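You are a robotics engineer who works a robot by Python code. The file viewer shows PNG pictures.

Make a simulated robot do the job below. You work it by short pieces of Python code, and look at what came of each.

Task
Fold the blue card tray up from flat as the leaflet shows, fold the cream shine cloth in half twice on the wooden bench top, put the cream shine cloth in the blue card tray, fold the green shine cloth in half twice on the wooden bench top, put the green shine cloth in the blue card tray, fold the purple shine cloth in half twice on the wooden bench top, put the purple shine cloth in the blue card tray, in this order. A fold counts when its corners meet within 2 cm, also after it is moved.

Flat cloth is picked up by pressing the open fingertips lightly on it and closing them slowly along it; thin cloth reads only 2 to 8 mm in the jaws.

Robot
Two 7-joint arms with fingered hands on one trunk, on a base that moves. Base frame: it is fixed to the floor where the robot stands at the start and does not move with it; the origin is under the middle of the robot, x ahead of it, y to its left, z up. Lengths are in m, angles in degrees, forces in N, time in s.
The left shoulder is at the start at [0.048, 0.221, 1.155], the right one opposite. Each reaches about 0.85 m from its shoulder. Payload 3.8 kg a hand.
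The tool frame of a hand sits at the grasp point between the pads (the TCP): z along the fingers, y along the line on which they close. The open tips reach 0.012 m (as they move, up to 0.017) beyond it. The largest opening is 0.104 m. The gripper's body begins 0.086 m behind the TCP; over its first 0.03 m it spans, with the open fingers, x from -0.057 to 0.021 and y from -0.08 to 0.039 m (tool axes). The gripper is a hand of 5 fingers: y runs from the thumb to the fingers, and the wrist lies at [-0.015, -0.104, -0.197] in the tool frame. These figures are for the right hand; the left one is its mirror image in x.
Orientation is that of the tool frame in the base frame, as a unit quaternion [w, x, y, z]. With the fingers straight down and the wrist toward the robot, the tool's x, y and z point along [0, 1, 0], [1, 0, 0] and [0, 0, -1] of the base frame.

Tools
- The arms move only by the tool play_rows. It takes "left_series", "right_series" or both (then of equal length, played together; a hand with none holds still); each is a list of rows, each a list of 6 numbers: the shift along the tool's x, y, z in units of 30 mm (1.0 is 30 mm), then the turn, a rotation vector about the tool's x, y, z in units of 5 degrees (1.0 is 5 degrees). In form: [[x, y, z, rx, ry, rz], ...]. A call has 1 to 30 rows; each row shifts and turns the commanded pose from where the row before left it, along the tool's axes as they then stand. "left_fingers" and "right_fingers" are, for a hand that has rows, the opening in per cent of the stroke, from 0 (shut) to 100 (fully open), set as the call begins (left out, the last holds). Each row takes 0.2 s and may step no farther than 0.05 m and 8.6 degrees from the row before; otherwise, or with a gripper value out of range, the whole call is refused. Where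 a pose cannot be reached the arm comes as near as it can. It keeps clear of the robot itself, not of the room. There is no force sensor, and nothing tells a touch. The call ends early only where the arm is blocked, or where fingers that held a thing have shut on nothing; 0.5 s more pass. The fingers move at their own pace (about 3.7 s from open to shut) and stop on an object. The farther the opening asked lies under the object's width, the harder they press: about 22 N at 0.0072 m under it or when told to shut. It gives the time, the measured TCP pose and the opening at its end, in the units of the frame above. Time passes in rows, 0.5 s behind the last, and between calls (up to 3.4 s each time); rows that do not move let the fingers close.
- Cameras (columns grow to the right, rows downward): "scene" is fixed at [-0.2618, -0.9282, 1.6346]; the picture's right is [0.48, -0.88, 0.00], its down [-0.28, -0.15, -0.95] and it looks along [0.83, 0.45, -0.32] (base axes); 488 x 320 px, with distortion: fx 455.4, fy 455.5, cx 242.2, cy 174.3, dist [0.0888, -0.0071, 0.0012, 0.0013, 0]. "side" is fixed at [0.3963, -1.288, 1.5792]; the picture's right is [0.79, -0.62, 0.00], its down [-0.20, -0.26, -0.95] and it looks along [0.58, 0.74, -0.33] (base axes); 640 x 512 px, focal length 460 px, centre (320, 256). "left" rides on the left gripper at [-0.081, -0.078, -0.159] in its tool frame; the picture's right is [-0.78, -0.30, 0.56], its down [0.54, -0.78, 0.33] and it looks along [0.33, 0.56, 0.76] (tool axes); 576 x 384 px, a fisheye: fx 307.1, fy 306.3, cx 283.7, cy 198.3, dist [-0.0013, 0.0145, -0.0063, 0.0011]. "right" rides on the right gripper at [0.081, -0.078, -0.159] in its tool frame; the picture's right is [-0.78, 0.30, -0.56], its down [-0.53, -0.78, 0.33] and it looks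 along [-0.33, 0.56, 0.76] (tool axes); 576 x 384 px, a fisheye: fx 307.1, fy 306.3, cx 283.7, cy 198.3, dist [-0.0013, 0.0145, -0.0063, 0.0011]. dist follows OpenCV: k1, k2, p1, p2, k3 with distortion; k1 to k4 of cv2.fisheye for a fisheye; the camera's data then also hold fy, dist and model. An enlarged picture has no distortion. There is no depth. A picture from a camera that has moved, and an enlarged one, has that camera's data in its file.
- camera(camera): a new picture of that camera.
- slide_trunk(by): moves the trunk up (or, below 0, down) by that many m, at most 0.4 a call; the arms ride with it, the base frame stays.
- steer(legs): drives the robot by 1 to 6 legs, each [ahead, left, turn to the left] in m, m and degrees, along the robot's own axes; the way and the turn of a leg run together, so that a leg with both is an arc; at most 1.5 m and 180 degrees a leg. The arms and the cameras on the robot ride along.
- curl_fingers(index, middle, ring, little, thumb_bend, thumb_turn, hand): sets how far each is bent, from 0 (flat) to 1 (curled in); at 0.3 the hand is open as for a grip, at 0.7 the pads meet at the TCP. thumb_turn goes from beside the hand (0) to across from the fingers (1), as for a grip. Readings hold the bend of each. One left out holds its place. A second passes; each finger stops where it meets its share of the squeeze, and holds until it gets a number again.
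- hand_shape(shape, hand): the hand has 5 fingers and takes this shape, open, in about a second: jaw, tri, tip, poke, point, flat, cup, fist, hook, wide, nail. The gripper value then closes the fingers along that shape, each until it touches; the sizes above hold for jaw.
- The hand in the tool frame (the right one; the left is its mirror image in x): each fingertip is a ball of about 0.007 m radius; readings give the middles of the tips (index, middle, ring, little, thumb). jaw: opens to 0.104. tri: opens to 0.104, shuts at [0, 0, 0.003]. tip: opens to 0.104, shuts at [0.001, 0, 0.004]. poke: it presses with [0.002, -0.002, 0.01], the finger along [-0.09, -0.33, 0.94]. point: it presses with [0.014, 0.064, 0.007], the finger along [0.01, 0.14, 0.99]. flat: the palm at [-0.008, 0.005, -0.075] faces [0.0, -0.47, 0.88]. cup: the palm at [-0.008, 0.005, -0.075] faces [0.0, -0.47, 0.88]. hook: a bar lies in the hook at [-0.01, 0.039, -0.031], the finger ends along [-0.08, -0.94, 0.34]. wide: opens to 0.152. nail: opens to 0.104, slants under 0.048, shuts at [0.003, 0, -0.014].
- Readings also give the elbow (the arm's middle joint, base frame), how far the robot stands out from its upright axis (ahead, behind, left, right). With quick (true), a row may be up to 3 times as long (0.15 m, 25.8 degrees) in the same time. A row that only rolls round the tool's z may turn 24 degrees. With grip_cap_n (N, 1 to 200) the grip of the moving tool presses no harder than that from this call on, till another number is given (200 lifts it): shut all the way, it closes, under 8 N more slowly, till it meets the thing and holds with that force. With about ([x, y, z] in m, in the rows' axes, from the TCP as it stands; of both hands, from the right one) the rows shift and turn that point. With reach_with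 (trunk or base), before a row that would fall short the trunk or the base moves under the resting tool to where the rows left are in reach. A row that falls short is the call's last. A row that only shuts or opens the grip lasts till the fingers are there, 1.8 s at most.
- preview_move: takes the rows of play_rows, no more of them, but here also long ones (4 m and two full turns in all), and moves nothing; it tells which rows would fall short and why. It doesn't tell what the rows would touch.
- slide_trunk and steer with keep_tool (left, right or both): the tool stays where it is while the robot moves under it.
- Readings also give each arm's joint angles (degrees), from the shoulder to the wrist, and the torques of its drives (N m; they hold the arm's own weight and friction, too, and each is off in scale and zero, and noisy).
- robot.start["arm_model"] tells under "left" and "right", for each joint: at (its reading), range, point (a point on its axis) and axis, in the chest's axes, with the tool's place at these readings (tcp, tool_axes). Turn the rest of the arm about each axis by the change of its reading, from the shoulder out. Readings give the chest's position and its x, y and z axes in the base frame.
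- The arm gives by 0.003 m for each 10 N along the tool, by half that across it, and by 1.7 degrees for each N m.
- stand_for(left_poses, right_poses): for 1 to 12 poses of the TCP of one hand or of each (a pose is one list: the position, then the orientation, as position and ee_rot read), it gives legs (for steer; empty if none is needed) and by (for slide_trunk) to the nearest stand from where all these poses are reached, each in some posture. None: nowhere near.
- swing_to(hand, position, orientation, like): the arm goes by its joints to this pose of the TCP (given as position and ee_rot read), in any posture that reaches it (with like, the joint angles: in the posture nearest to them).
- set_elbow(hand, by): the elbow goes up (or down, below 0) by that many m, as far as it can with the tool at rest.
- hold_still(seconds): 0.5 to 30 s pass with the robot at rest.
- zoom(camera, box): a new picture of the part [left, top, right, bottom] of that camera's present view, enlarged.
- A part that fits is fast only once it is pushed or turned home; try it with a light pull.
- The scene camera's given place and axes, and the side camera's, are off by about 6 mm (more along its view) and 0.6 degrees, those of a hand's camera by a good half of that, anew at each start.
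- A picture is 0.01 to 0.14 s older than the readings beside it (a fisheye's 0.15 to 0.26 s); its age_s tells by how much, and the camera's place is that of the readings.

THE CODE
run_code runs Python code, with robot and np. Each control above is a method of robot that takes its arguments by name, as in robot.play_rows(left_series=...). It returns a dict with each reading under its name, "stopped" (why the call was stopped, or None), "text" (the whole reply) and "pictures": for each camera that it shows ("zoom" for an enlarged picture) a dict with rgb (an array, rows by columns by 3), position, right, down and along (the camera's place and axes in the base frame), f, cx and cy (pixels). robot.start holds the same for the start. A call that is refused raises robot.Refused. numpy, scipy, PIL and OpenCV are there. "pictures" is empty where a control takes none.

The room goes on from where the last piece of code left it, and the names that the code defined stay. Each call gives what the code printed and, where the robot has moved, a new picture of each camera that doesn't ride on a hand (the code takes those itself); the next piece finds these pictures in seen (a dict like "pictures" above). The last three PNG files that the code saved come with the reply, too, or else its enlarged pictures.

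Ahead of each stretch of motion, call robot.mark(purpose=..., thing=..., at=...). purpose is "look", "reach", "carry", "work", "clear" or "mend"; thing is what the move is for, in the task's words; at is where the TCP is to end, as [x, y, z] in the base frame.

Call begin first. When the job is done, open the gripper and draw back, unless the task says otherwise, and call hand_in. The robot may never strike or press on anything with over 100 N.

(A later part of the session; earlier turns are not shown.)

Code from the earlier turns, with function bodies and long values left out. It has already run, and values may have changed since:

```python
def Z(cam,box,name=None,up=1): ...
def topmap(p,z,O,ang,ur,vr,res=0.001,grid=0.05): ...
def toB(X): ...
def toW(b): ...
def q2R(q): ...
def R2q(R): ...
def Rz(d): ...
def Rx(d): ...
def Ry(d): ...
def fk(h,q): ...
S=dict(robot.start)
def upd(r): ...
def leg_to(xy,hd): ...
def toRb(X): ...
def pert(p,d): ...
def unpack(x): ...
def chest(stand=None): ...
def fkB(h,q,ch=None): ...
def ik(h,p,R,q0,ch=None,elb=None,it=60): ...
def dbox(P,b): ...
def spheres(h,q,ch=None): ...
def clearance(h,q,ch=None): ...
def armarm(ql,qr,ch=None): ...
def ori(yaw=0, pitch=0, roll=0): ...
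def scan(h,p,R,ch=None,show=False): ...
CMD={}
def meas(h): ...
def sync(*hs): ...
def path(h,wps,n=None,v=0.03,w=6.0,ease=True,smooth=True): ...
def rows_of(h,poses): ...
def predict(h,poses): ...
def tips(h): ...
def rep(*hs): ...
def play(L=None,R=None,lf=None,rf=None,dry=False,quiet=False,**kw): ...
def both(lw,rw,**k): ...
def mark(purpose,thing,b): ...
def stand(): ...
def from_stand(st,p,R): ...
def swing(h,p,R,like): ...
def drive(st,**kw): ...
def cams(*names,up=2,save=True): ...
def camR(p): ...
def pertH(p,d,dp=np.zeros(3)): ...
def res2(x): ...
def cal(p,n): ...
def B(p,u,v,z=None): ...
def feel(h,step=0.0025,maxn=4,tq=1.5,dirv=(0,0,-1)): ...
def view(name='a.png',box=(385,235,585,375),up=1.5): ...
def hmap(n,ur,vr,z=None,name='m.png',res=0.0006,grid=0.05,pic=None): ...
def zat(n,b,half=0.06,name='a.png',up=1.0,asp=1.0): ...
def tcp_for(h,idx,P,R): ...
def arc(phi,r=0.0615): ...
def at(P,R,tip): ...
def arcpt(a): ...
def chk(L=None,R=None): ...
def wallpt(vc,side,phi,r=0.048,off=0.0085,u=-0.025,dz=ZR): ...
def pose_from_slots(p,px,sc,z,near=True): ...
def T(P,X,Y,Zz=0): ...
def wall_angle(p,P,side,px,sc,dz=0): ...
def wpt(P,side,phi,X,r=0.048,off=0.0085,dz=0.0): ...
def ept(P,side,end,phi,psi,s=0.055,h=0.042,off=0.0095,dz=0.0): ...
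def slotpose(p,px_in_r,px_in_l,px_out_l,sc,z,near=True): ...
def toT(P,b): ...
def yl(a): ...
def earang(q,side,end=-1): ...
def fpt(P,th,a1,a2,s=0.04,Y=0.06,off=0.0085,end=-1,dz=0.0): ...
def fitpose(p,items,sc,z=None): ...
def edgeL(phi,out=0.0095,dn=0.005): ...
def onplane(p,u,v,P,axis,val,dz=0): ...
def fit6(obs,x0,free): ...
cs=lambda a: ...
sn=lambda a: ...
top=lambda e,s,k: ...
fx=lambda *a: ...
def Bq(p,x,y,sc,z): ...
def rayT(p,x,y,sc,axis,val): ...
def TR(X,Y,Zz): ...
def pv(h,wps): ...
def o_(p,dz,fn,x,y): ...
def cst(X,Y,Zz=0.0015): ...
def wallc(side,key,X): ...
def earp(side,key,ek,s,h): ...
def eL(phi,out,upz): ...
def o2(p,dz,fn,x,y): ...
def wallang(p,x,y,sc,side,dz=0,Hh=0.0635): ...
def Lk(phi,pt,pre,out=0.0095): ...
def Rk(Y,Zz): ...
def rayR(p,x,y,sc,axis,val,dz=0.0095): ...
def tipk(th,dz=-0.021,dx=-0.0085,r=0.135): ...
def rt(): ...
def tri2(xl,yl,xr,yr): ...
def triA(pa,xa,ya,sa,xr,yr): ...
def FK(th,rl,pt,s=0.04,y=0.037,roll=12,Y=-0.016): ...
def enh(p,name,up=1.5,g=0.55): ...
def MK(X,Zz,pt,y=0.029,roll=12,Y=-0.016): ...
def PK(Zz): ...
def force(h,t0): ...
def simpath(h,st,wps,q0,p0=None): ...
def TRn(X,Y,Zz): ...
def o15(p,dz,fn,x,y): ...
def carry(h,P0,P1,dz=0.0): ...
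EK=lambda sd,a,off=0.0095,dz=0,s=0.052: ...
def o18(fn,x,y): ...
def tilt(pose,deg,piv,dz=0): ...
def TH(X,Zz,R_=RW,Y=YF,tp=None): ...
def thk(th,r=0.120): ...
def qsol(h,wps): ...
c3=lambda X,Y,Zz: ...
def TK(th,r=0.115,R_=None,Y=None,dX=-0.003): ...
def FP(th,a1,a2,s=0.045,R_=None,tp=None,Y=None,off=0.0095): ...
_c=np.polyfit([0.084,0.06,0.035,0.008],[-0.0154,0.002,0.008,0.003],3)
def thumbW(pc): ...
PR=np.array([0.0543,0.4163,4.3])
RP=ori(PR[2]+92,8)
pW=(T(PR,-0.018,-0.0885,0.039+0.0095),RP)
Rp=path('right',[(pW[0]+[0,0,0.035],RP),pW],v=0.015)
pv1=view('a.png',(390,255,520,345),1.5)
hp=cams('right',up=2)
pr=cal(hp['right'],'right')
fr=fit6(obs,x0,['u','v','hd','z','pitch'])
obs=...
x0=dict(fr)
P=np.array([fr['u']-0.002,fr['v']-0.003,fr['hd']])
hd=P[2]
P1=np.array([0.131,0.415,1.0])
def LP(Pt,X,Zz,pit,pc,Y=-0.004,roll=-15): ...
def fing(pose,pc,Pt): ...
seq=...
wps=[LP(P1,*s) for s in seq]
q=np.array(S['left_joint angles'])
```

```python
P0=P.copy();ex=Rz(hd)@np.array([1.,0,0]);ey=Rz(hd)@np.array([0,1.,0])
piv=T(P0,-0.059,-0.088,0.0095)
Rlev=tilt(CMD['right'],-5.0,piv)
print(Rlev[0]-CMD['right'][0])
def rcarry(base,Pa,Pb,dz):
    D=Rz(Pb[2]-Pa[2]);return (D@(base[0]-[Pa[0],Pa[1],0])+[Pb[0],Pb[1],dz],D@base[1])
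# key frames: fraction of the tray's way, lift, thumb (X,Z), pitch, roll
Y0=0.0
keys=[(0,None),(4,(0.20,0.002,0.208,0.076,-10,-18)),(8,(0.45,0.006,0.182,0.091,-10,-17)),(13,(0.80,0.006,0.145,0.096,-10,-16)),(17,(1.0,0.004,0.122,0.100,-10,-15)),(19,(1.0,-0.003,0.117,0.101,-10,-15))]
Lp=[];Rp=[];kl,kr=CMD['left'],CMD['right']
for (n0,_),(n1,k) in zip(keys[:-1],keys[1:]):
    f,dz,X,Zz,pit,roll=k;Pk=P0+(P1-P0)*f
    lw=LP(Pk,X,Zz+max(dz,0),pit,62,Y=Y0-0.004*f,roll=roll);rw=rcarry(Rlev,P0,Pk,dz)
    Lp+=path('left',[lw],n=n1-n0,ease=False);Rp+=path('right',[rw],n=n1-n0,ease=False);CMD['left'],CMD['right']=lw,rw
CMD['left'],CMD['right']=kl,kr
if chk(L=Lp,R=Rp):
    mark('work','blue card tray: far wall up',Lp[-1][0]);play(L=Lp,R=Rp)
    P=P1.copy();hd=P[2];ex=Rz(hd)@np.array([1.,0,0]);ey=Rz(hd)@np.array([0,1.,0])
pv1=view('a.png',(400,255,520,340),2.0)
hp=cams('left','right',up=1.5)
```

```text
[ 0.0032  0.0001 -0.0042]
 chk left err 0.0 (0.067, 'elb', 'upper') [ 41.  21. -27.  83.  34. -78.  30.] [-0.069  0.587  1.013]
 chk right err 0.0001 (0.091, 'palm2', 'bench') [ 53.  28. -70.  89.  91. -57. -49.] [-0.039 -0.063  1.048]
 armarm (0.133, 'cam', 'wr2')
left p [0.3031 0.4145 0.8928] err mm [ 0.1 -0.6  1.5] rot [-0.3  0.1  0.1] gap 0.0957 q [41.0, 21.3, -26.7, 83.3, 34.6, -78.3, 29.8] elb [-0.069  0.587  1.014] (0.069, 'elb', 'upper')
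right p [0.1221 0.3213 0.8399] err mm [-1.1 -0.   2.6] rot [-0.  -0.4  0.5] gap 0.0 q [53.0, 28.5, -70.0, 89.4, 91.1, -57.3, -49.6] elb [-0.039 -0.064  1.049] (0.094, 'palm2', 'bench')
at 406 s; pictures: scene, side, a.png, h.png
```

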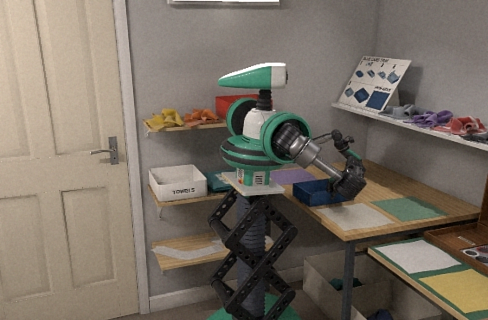

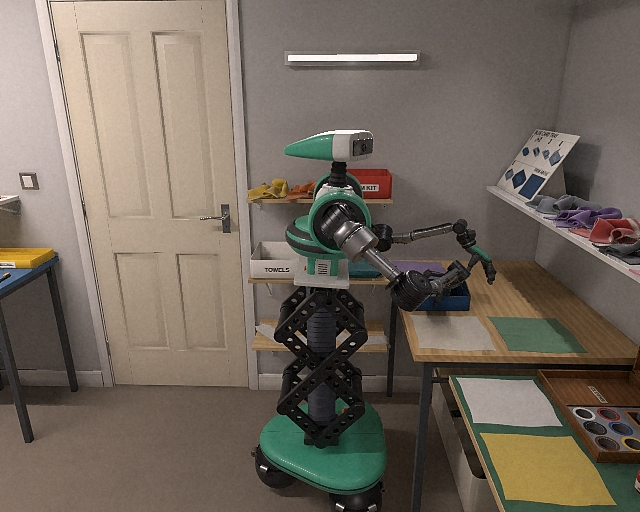

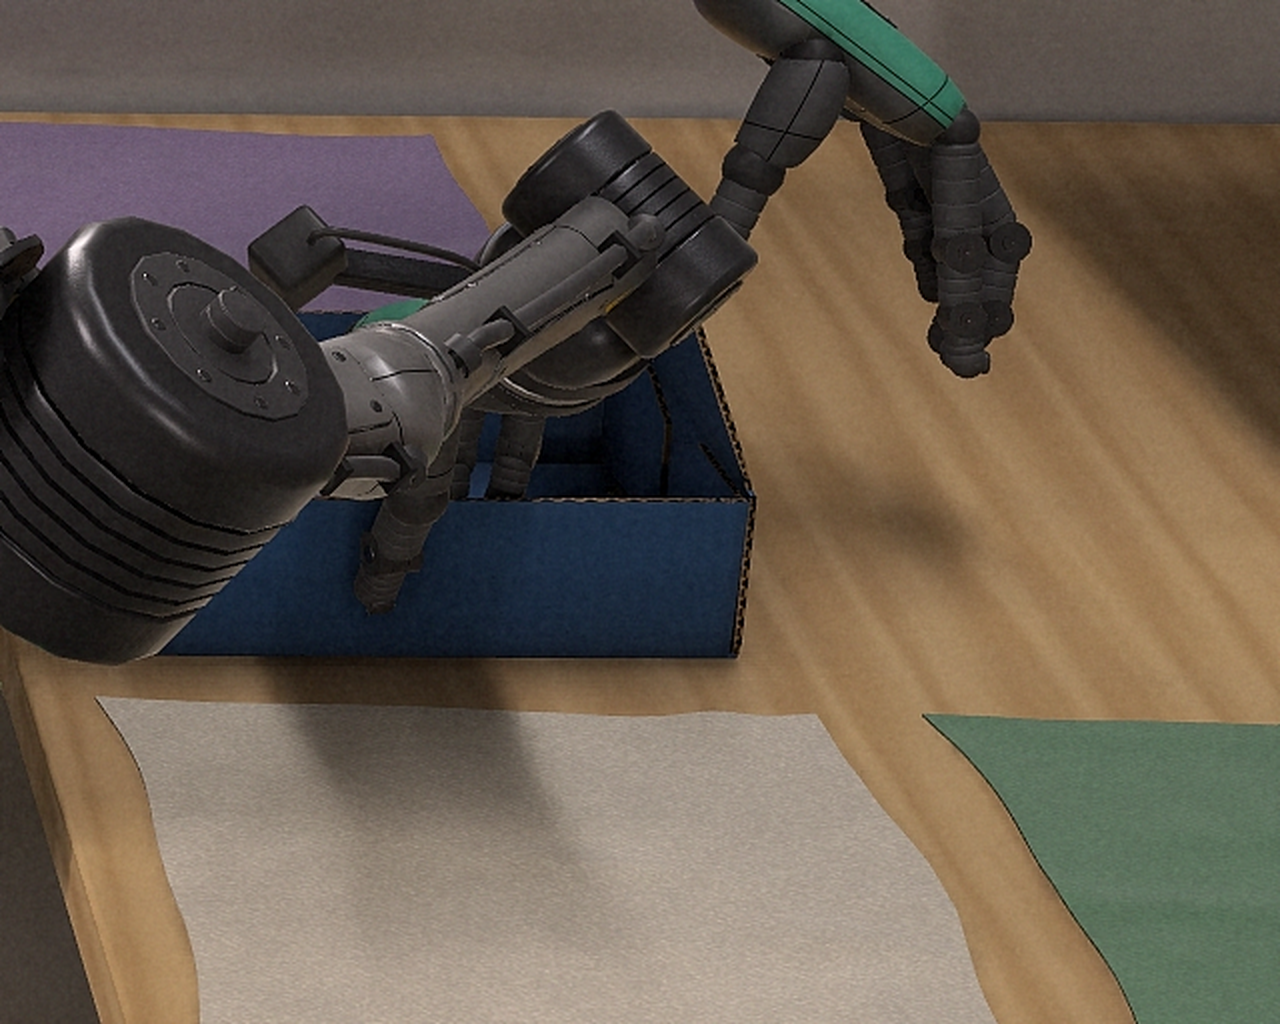

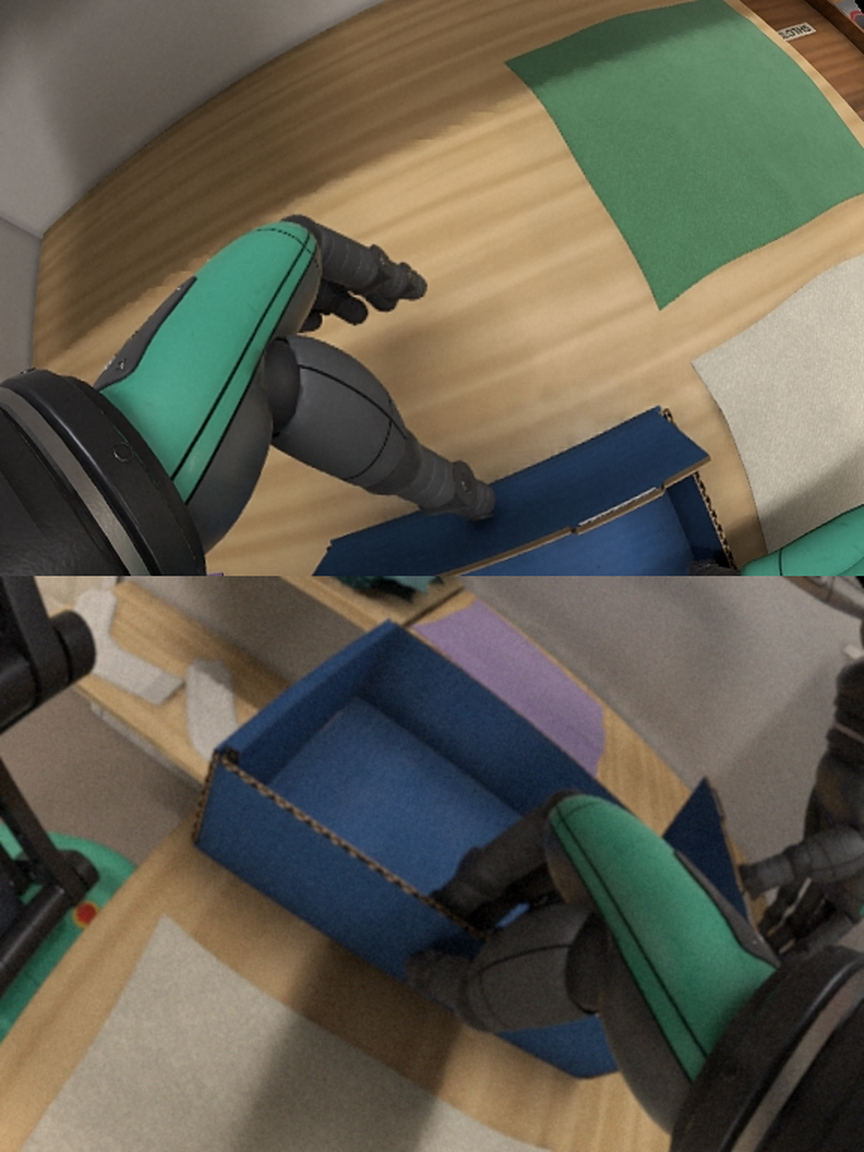

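```python
pl=cal(hp['left'],'left')
print(rayR(pl,668,408,1.5,2,0.064,dz=0),rayR(pl,327,541,1.5,2,0.064,dz=0),rayR(pl,731,568,1.5,2,0.0635,dz=0))
print(rayR(pv1,737,656,2,1,-0.089,dz=0),rayR(pv1,753,497,2,1,-0.089,dz=0),rayR(pv1,665,495,2,1,0.009,dz=0),rayR(pv1,668,430,2,1,0.009,dz=0),rayR(pv1,603,462,2,1,0.087,dz=0))
print(toT(P,tips('left')[4]), rt())
pz=view('a.png',(440,275,485,311),2.0);enh(pz,'a.png',2.0,0.55)
pl2=zat('left',T(P,0.11,-0.03,0.07),0.08,'b.png',1.5,1.4);enh(pl2,'b.png',1.5,0.6)
```

```text
[ 0.1192 -0.0978  0.064 ] [0.1217 0.0842 0.064 ] [ 0.0323 -0.0961  0.0635]
[ 0.1248 -0.089   0.0013] [ 0.1242 -0.089   0.0643] [0.1232 0.009  0.0216] [0.1217 0.009  0.0485] [0.1216 0.087  0.0013]
[ 0.1181 -0.0042  0.1038] [[-0.0161, -0.0864, 0.0318], [-0.0002, -0.0853, 0.0316], [0.0163, -0.0871, 0.0335], [0.0324, -0.0866, 0.0447], [-0.0108, -0.0988, 0.0307]]
at 406 s; pictures: a.png, b.png
```

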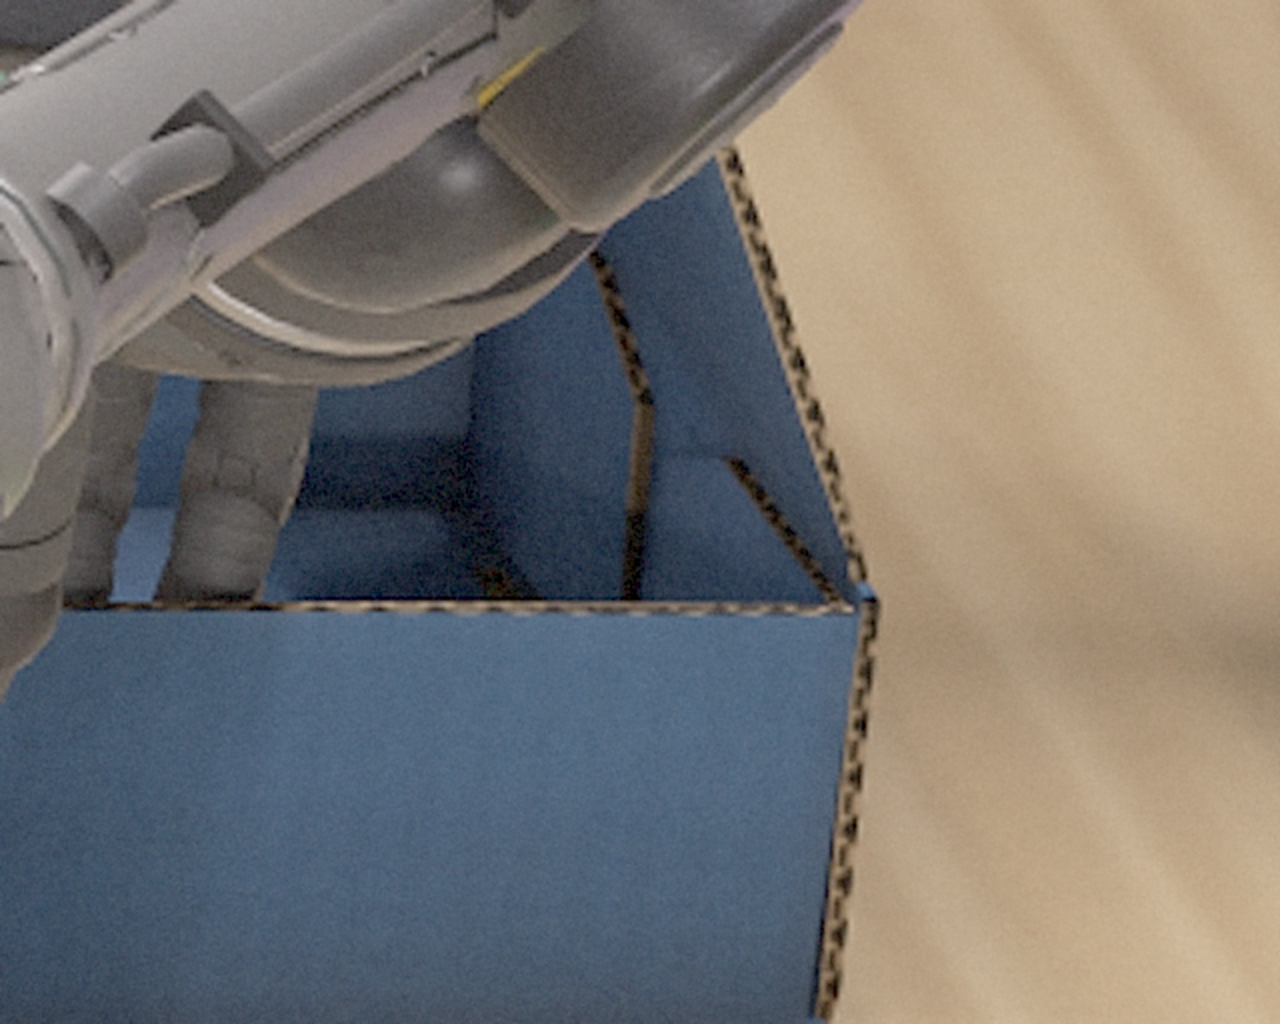

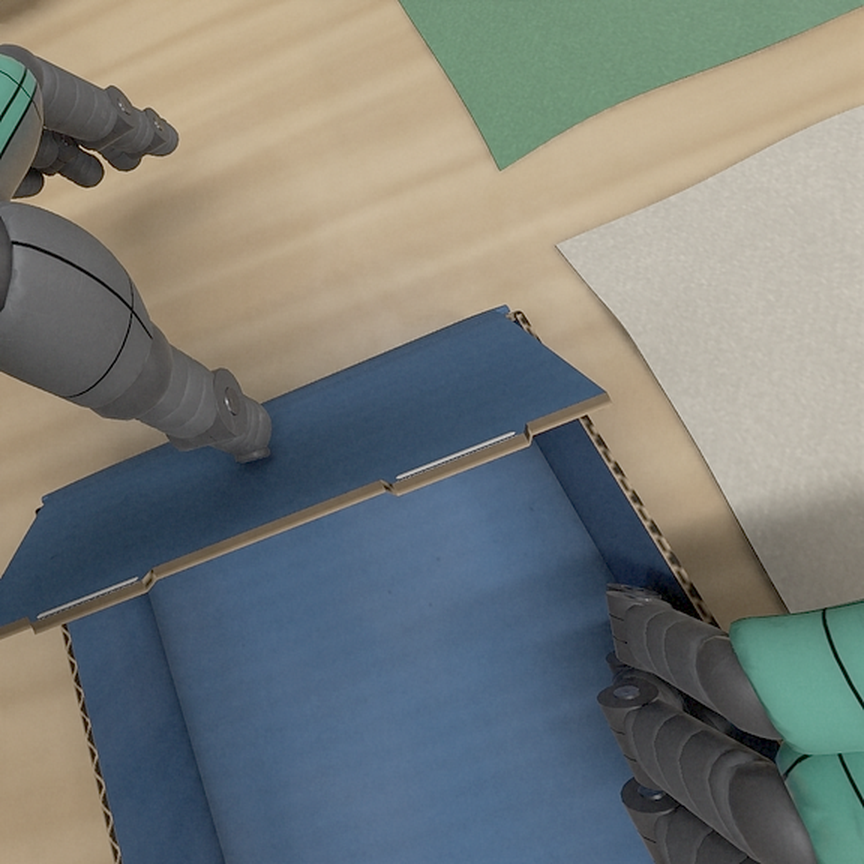

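```python
PL=np.array([*T(P,-0.003,-0.006)[:2],P[2]-0.5])
def seqL(keys,pc0,pc1,rate=21,Y=0.0):
    """keys: (row,X,Z,pitch,roll); first is the present"""
    k=np.array(keys,float);out=[]
    for i in range(1,int(k[-1,0])+1):
        X,Zz,pit,ro=[np.interp(i,k[:,0],k[:,j]) for j in (1,2,3,4)]
        pc=max(pc1,pc0-rate*(0.2*i+0.15));out.append(LP(PL,X,Zz,pit,pc,Y=Y,roll=ro))
    return out
t=toT(PL,tips('left')[4]);print(t)
Lp=seqL([(0,t[0],t[2]-0.002,-10,-15),(3,0.106,0.104,-12,-15),(6,0.090,0.099,-14,-14),(9,0.080,0.088,-15,-13),(11,0.075,0.076,-15,-13),(13,0.073,0.064,-14,-13)],62,34,Y=0.001)
print(fing(Lp[-1],34,PL))
if chk(L=Lp):
    mark('work','blue card tray: far inner wall',Lp[-1][0]);play(L=Lp,lf=34)
print([toT(PL,x).round(4).tolist() for x in tips('left')])
pv1=view('a.png',(425,262,505,326),1.5);enh(pv1,'a.png',1.5,0.7)
pl2=zat('left',T(P,0.10,-0.02,0.06),0.09,'b.png',1.5,1.4);enh(pl2,'b.png',1.5,0.6)
```

```text
[0.1211 0.0029 0.1038]
[[0.138, -0.005, 0.047], [0.137, 0.028, 0.044], [0.14, 0.047, 0.056]]
 chk left err 0.0001 (0.069, 'elb', 'upper') [ 31.  26. -27.  96.  34. -82.  34.] [-0.111  0.606  0.991]
 armarm (0.081, 'cam', 'palm2')
left p [0.2347 0.4124 0.861 ] err mm [-1.1 -0.3  1.6] rot [-0.1  0.4  0.1] gap 0.0508 q [31.2, 25.4, -27.2, 95.7, 33.6, -82.6, 34.0] elb [-0.11   0.605  0.991] (0.08, 'elb', 'upper')
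[[0.1384, -0.0046, 0.0538], [0.1369, 0.0124, 0.0506], [0.1365, 0.0293, 0.0511], [0.1409, 0.0475, 0.0588], [0.0753, 0.0018, 0.0702]]
at 410 s; pictures: scene, side, a.png, b.png
```

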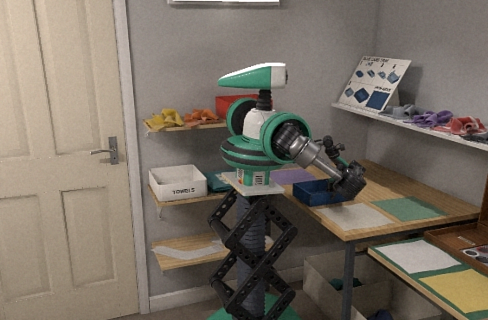

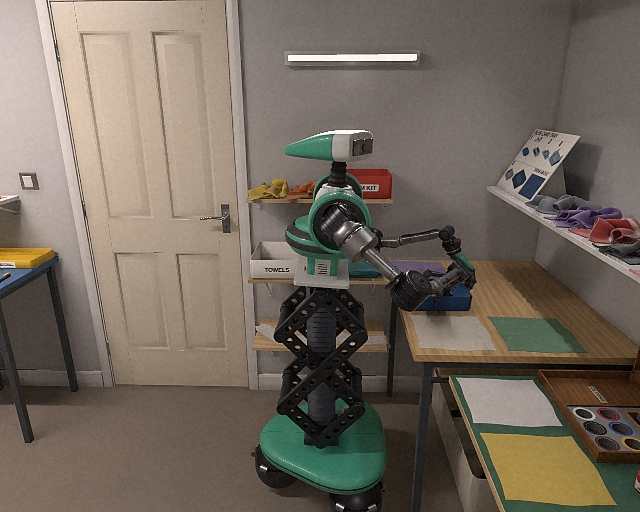

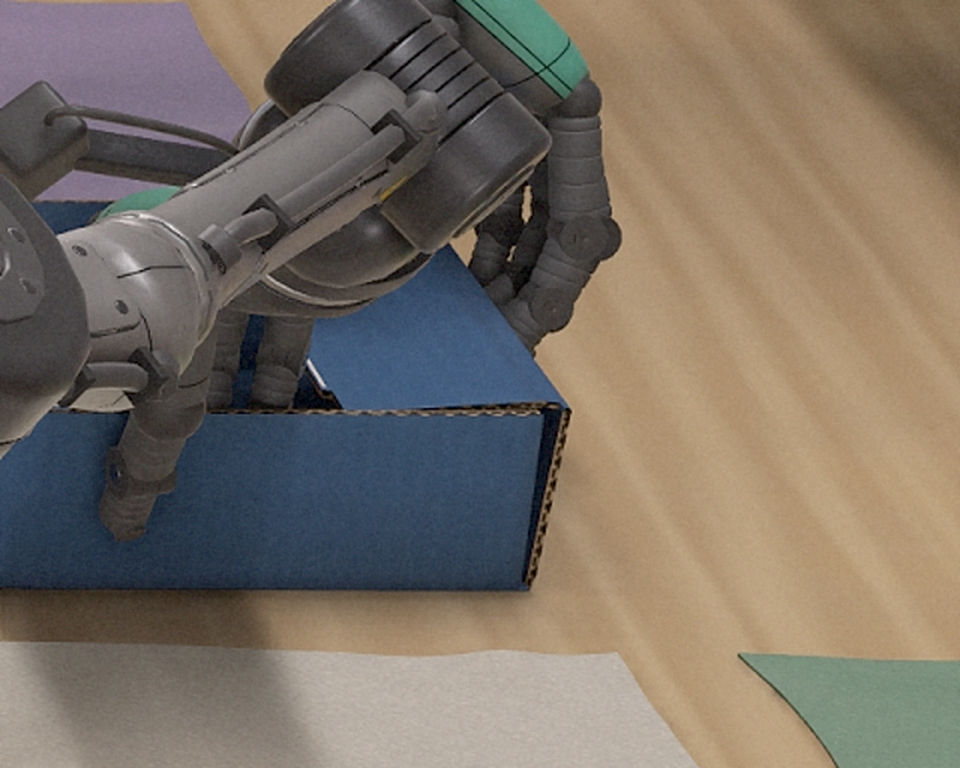

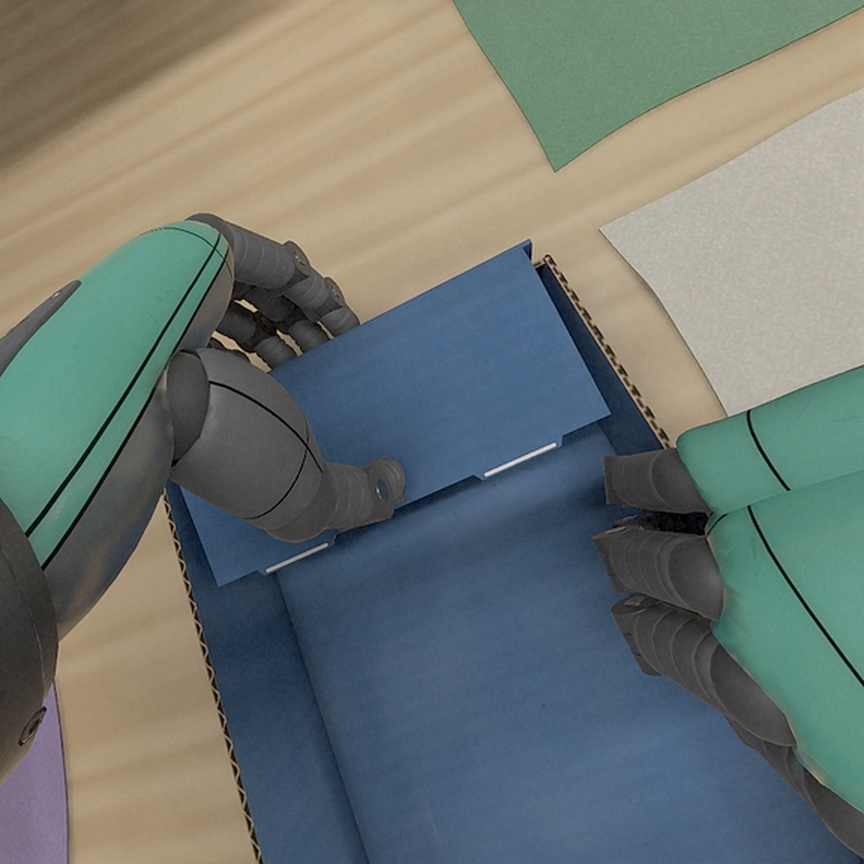

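```python
print(np.array(S['left_fingertips']).round(4))
zt=S['left_fingertips'][4][2];yt=-S['left_fingertips'][4][1]
def thumbW(pc):
    y=0.152*pc/200+yt-0.152*34/200;return np.array([0,-y,zt])
t=toT(PL,tips('left')[4])
La=seqL([(0,0.0745,0.068,-14,-13),(2,0.0755,0.058,-12,-13),(4,0.078,0.047,-9,-12)],34,30,Y=0.001)
print(fing(La[-1],30,PL))
if chk(L=La): play(L=La,lf=30)
print([toT(PL,x).round(4).tolist() for x in tips('left')])
Lb=seqL([(0,0.078,0.047,-9,-12),(2,0.086,0.034,-6,-11),(4,0.093,0.022,-3,-10),(6,0.096,0.0155,-1,-9),(7,0.096,0.014,0,-9)],30,17,Y=0.001)
print(fing(Lb[-1],17,PL))
if chk(L=Lb) and not S.get('stopped'): play(L=Lb,lf=17)
print([toT(PL,x).round(4).tolist() for x in tips('left')])
pv1=view('a.png',(425,262,505,326),1.5);enh(pv1,'a.png',1.5,0.7)
pl2=zat('left',T(P,0.10,-0.02,0.03),0.09,'b.png',1.5,1.4);enh(pl2,'b.png',1.5,0.6)
```

```text
[[-0.0063  0.0335  0.0045]
 [ 0.011   0.0329  0.0041]
 [ 0.0274  0.0324 -0.0002]
 [ 0.0432  0.0348 -0.0126]
 [-0.0001 -0.0317  0.0028]]
[[0.135, -0.006, 0.032], [0.134, 0.027, 0.029], [0.136, 0.046, 0.041]]
 chk left err 0.0 (0.076, 'elb', 'shirts') [ 27.  26. -28.  98.  29. -76.  34.] [-0.129  0.609  0.983]
 armarm (0.053, 'cam', 'palm2')
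left p [0.2343 0.4114 0.8446] err mm [-0.5 -0.1  3.4] rot [-0.1 -0.3 -0.1] gap 0.0366 q [26.9, 26.6, -28.0, 98.5, 29.3, -75.9, 34.5] elb [-0.129  0.61   0.983] (0.076, 'elb', 'shirts')
[[0.1326, -0.0055, 0.0411], [0.1326, 0.012, 0.0384], [0.1334, 0.0281, 0.0389], [0.1301, 0.046, 0.0477], [0.0827, -0.0002, 0.049]]
[[0.135, -0.006, 0.009], [0.135, 0.027, 0.008], [0.135, 0.046, 0.021]]
 chk left err 0.0 (0.064, 'palm2', 'bench') [ 22.  27. -30.  99.  19. -64.  36.] [-0.151  0.61   0.973]
 armarm (0.008, 'cam', 'palm2')
left p [0.2413 0.4108 0.8158] err mm [-1.6 -0.6  3. ] rot [-0.1 -0.1 -0.3] gap 0.0294 q [21.7, 27.0, -30.1, 99.3, 19.4, -64.7, 36.0] elb [-0.152  0.611  0.973] (0.067, 'elb', 'shirts')
[[0.1332, -0.0064, 0.0176], [0.1345, 0.0113, 0.0161], [0.1368, 0.0272, 0.0153], [0.1359, 0.0451, 0.0248], [0.0948, 0.0003, 0.0182]]
at 413 s; pictures: scene, side, a.png, b.png
```

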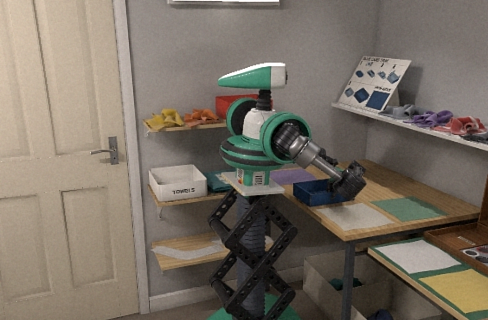

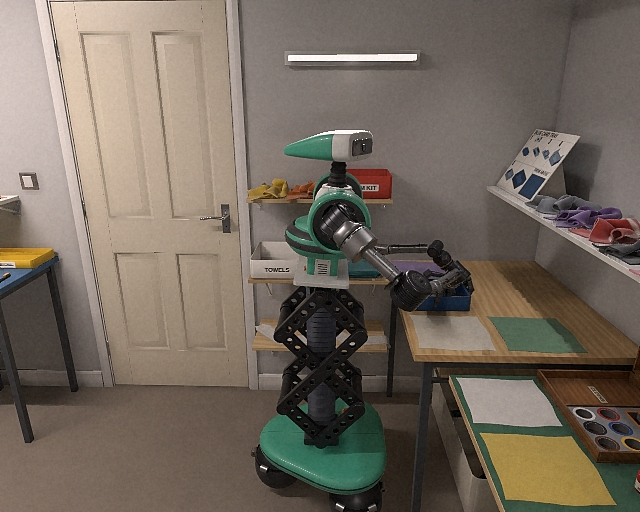

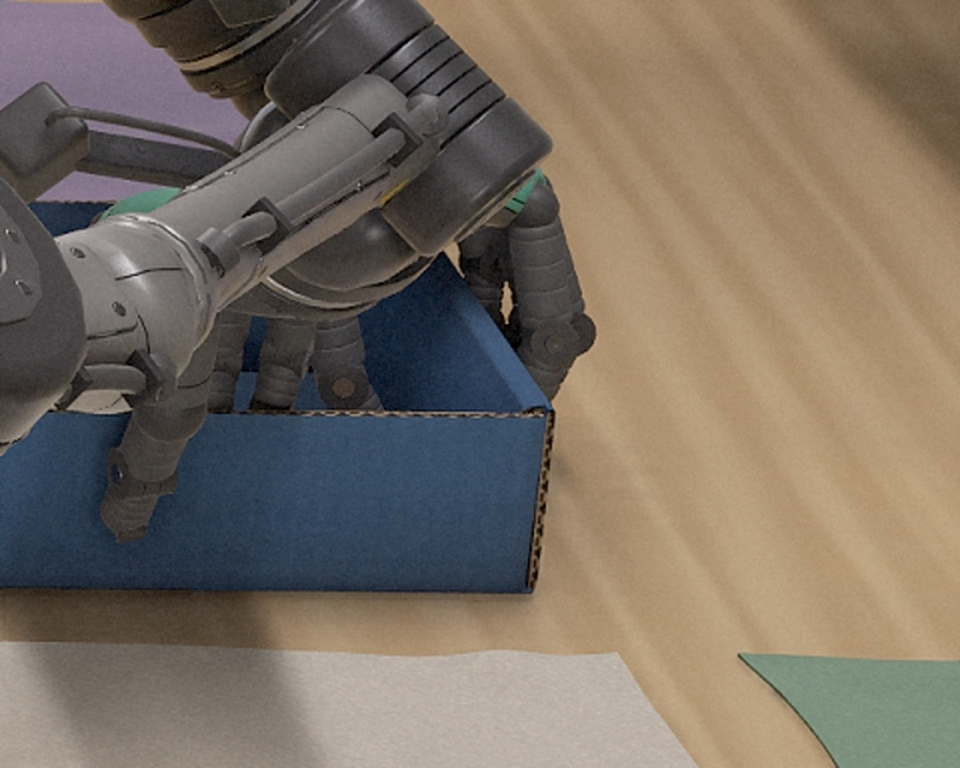

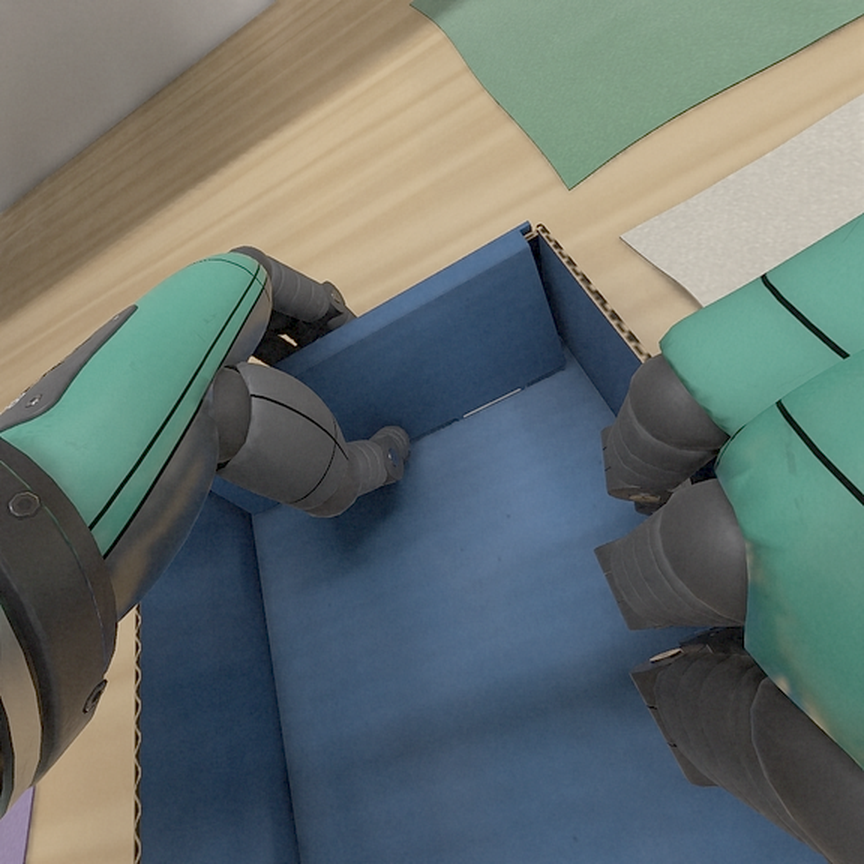

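```python
print(toT(PL,CMD['left'][0]))
RL=ori(PL[2],-1,-8)
pz_=(T(PL,0.1195,0.001,0.0155),RL)
Lp=path('left',[pz_],n=4)+[pz_]*3
chk(L=Lp)
mark('work','blue card tray: far tabs',pz_[0]);play(L=Lp,lf=0,grip_cap_n=40)
print([toT(PL,x).round(4).tolist() for x in tips('left')])
pv1=view('a.png',(425,262,505,326),1.5);enh(pv1,'a.png',1.5,0.7)
pl2=zat('left',T(P,0.11,-0.04,0.02),0.06,'b.png',2,1.3);enh(pl2,'b.png',2,0.55)
```

```text
[0.1148 0.0014 0.0168]
 chk left err 0.0001 (0.064, 'palm2', 'bench') [ 24.  26. -31.  97.  19. -66.  36.] [-0.144  0.605  0.974]
 armarm (0.008, 'cam', 'palm2')
left p [0.2451 0.41   0.8158] err mm [-2.5 -1.   4.3] rot [-0.6 -0.1 -0.1] gap 0.0234 q [23.2, 26.1, -30.6, 97.8, 19.4, -66.0, 35.6] elb [-0.145  0.607  0.974] (0.068, 'palm2', 'bench')
[[0.134, -0.0065, 0.0173], [0.1348, 0.0108, 0.0151], [0.1357, 0.026, 0.0147], [0.1354, 0.0439, 0.0245], [0.0998, -0.0012, 0.0185]]
at 414 s; pictures: scene, side, a.png, b.png
```

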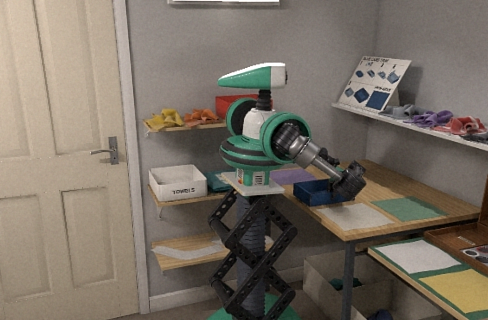

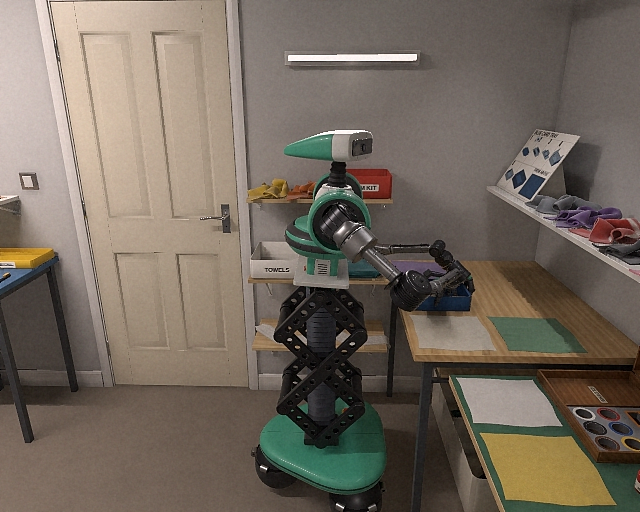

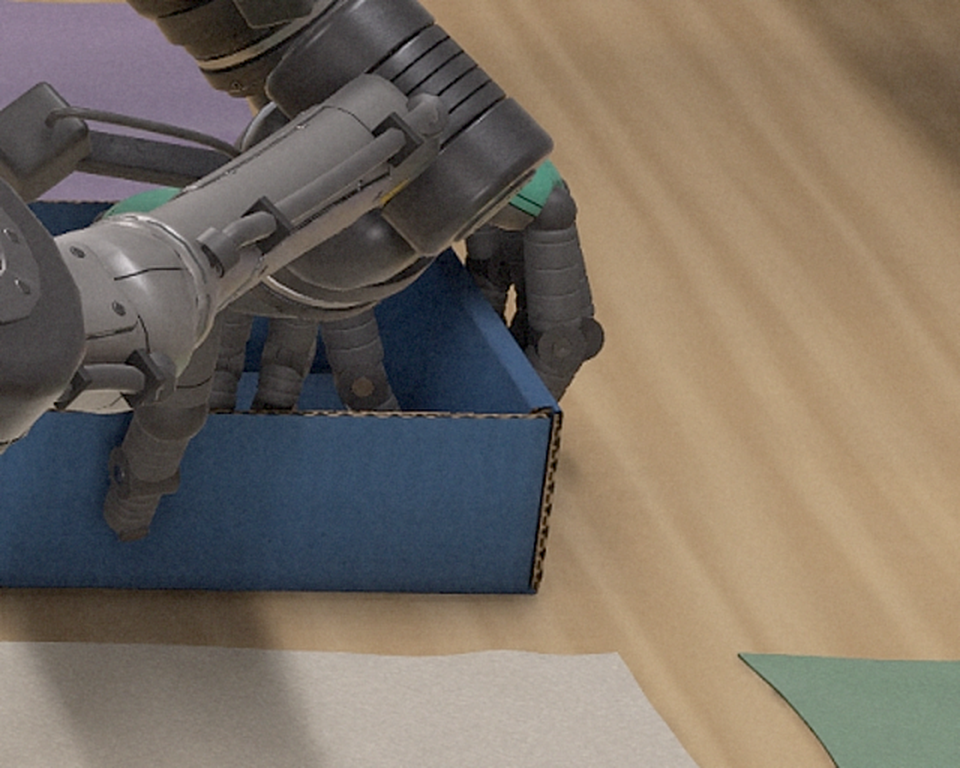

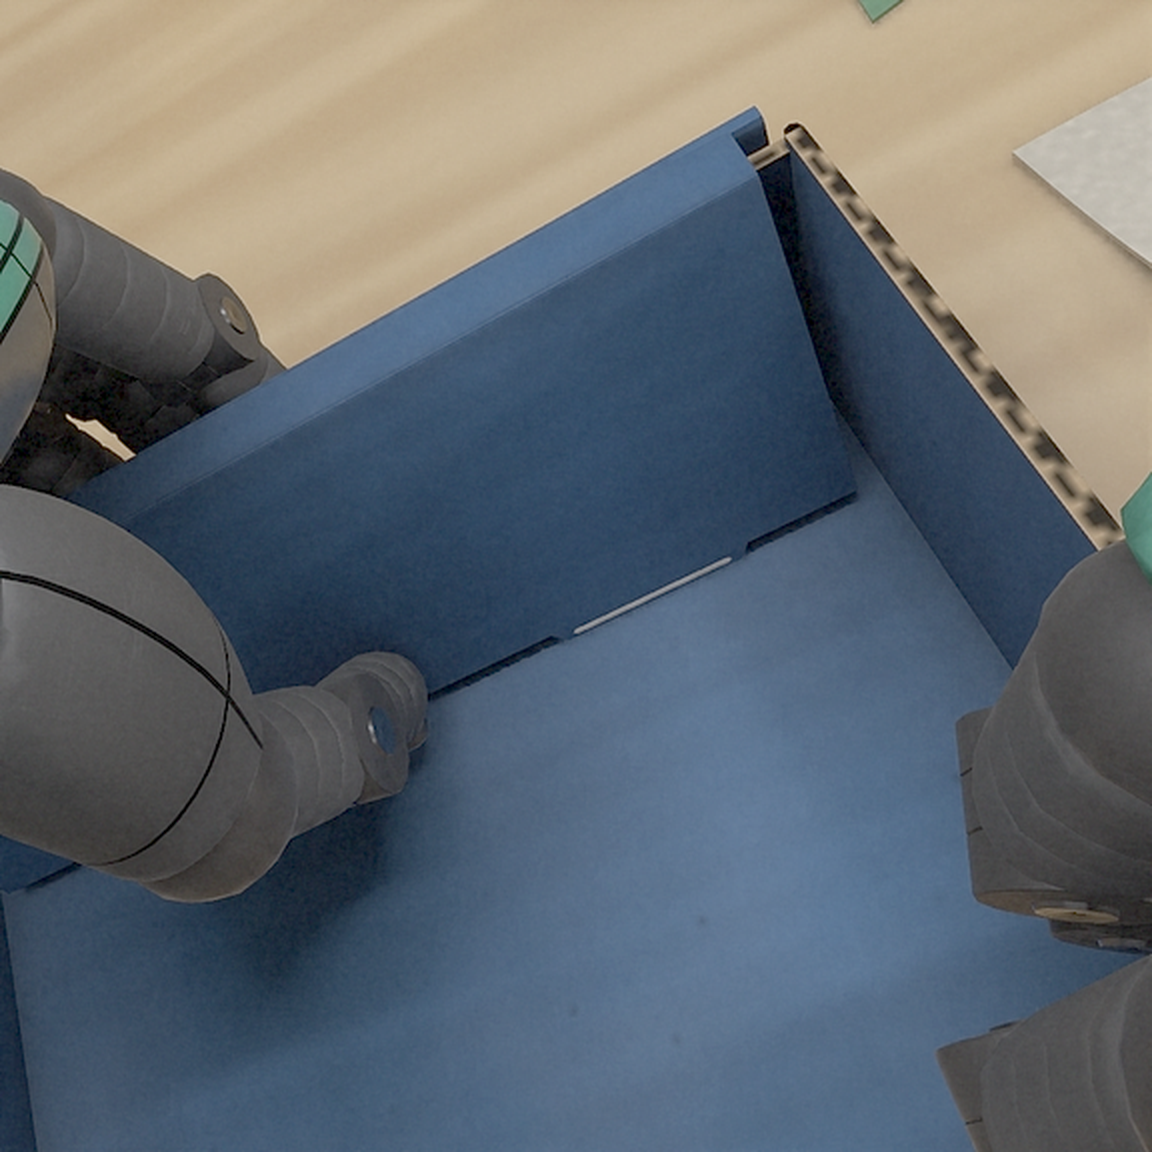

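```python
r=upd(robot.hold_still(seconds=1.0));rep()
print([toT(PL,x).round(4).tolist() for x in tips('left')],S['left_bend'])
pl2=zat('left',T(P,0.11,-0.04,0.02),0.06,'b.png',2,1.3);enh(pl2,'b.png',2,0.55)
Z('scene',[280,150,400,230],'a.png',1.5)
```

```text
left p [0.2451 0.4102 0.8157] err mm [-2.5 -0.8  4.2] rot [-0.5 -0.2 -0.1] gap 0.0228 q [23.2, 26.2, -30.6, 97.8, 19.4, -65.9, 35.6] elb [-0.145  0.607  0.974] (0.068, 'palm2', 'bench')
right p [0.123  0.3218 0.8399] err mm [-0.2  0.5  2.6] rot [ 0.3 -0.3  0. ] gap 0.0 q [52.8, 28.4, -69.8, 89.0, 91.2, -57.1, -49.5] elb [-0.039 -0.064  1.049] (0.093, 'palm2', 'bench')
[[0.134, -0.0063, 0.0172], [0.1348, 0.0109, 0.015], [0.1357, 0.0261, 0.0147], [0.1354, 0.044, 0.0245], [0.0998, -0.001, 0.0184]] [0.63, 0.62, 0.62, 0.63, 0.6, 1.0]
at 415 s; pictures: scene, side, b.png, a.png
```

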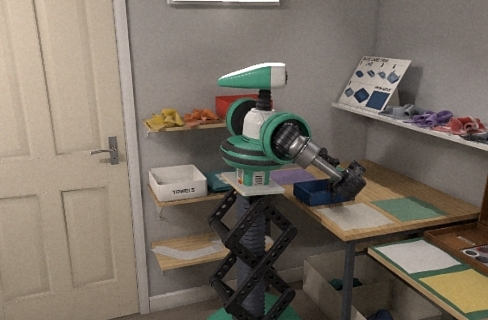

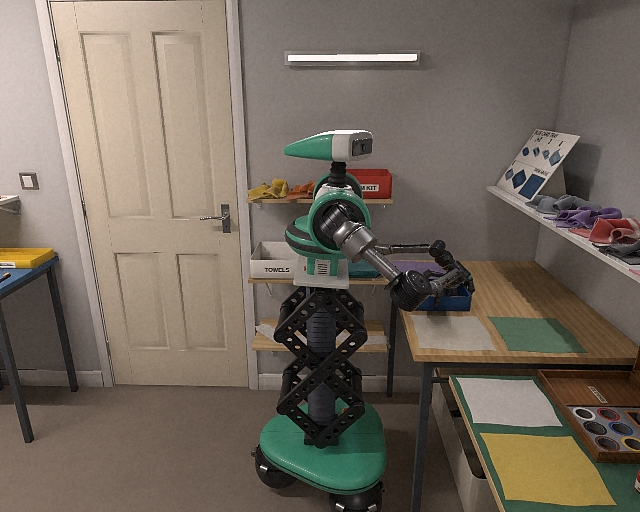

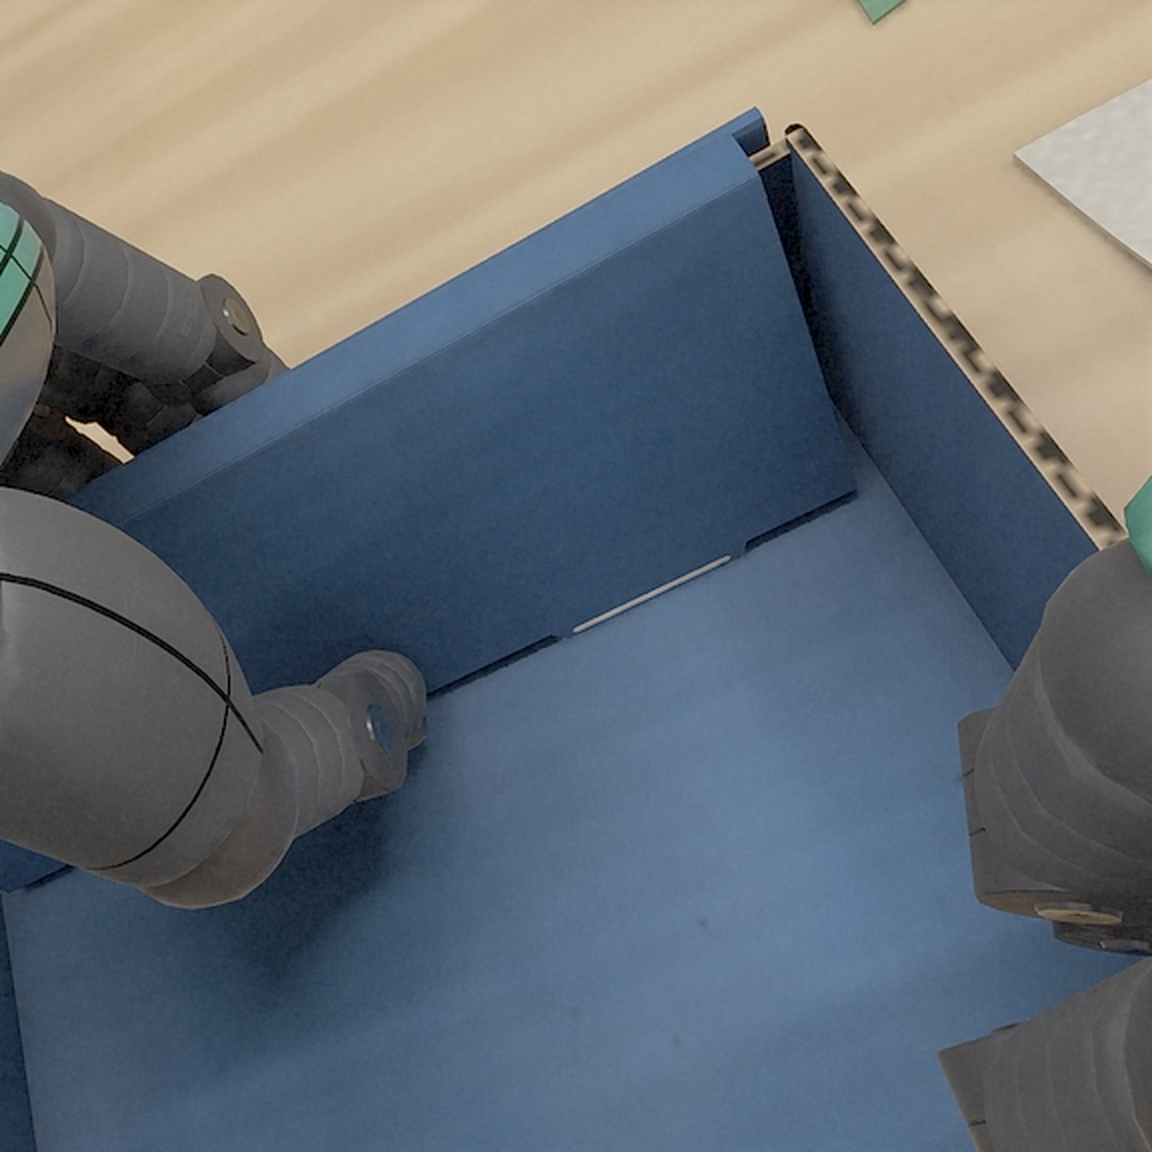

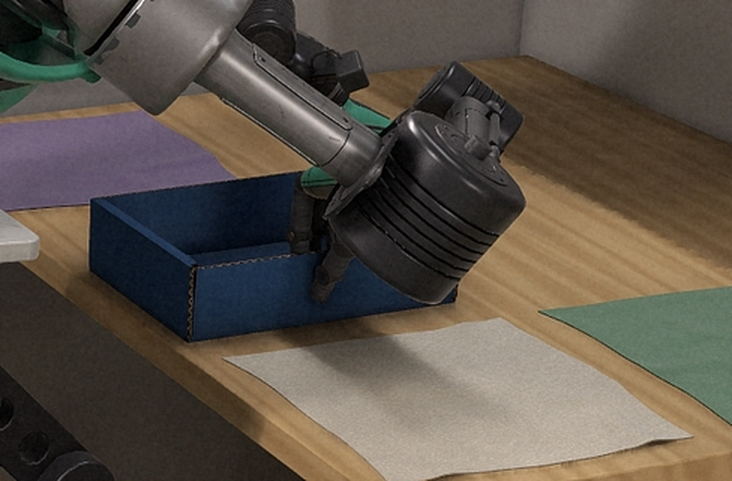

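```python
pz_=(T(PL,0.1195,0.001,0.0215),ori(PL[2],-6,-8))
Lp=path('left',[pz_],n=4)+[pz_]*2
play(L=Lp,lf=0,grip_cap_n=40)
print([toT(PL,x).round(4).tolist() for x in tips('left')],S['left_bend'])
pl2=zat('left',T(P,0.11,-0.04,0.02),0.06,'b.png',2,1.3);enh(pl2,'b.png',2,0.55)
pv1=view('a.png',(440,280,485,316),1.5);enh(pv1,'a.png',1.5,0.7)
```

```text
left p [0.248  0.4115 0.8182] err mm [0.4 0.5 0.7] rot [ 0.1 -0.3 -0.1] gap 0.0155 q [26.9, 24.9, -30.8, 94.7, 22.8, -71.2, 33.8] elb [-0.128  0.601  0.979] (0.07, 'palm2', 'bench')
[[0.1313, -0.0048, 0.0193], [0.132, 0.0118, 0.0177], [0.1349, 0.0281, 0.018], [0.1344, 0.0454, 0.0277], [0.1138, 0.0006, 0.024]] [0.67, 0.67, 0.65, 0.66, 0.66, 1.0]
at 417 s; pictures: scene, side, b.png, a.png
```

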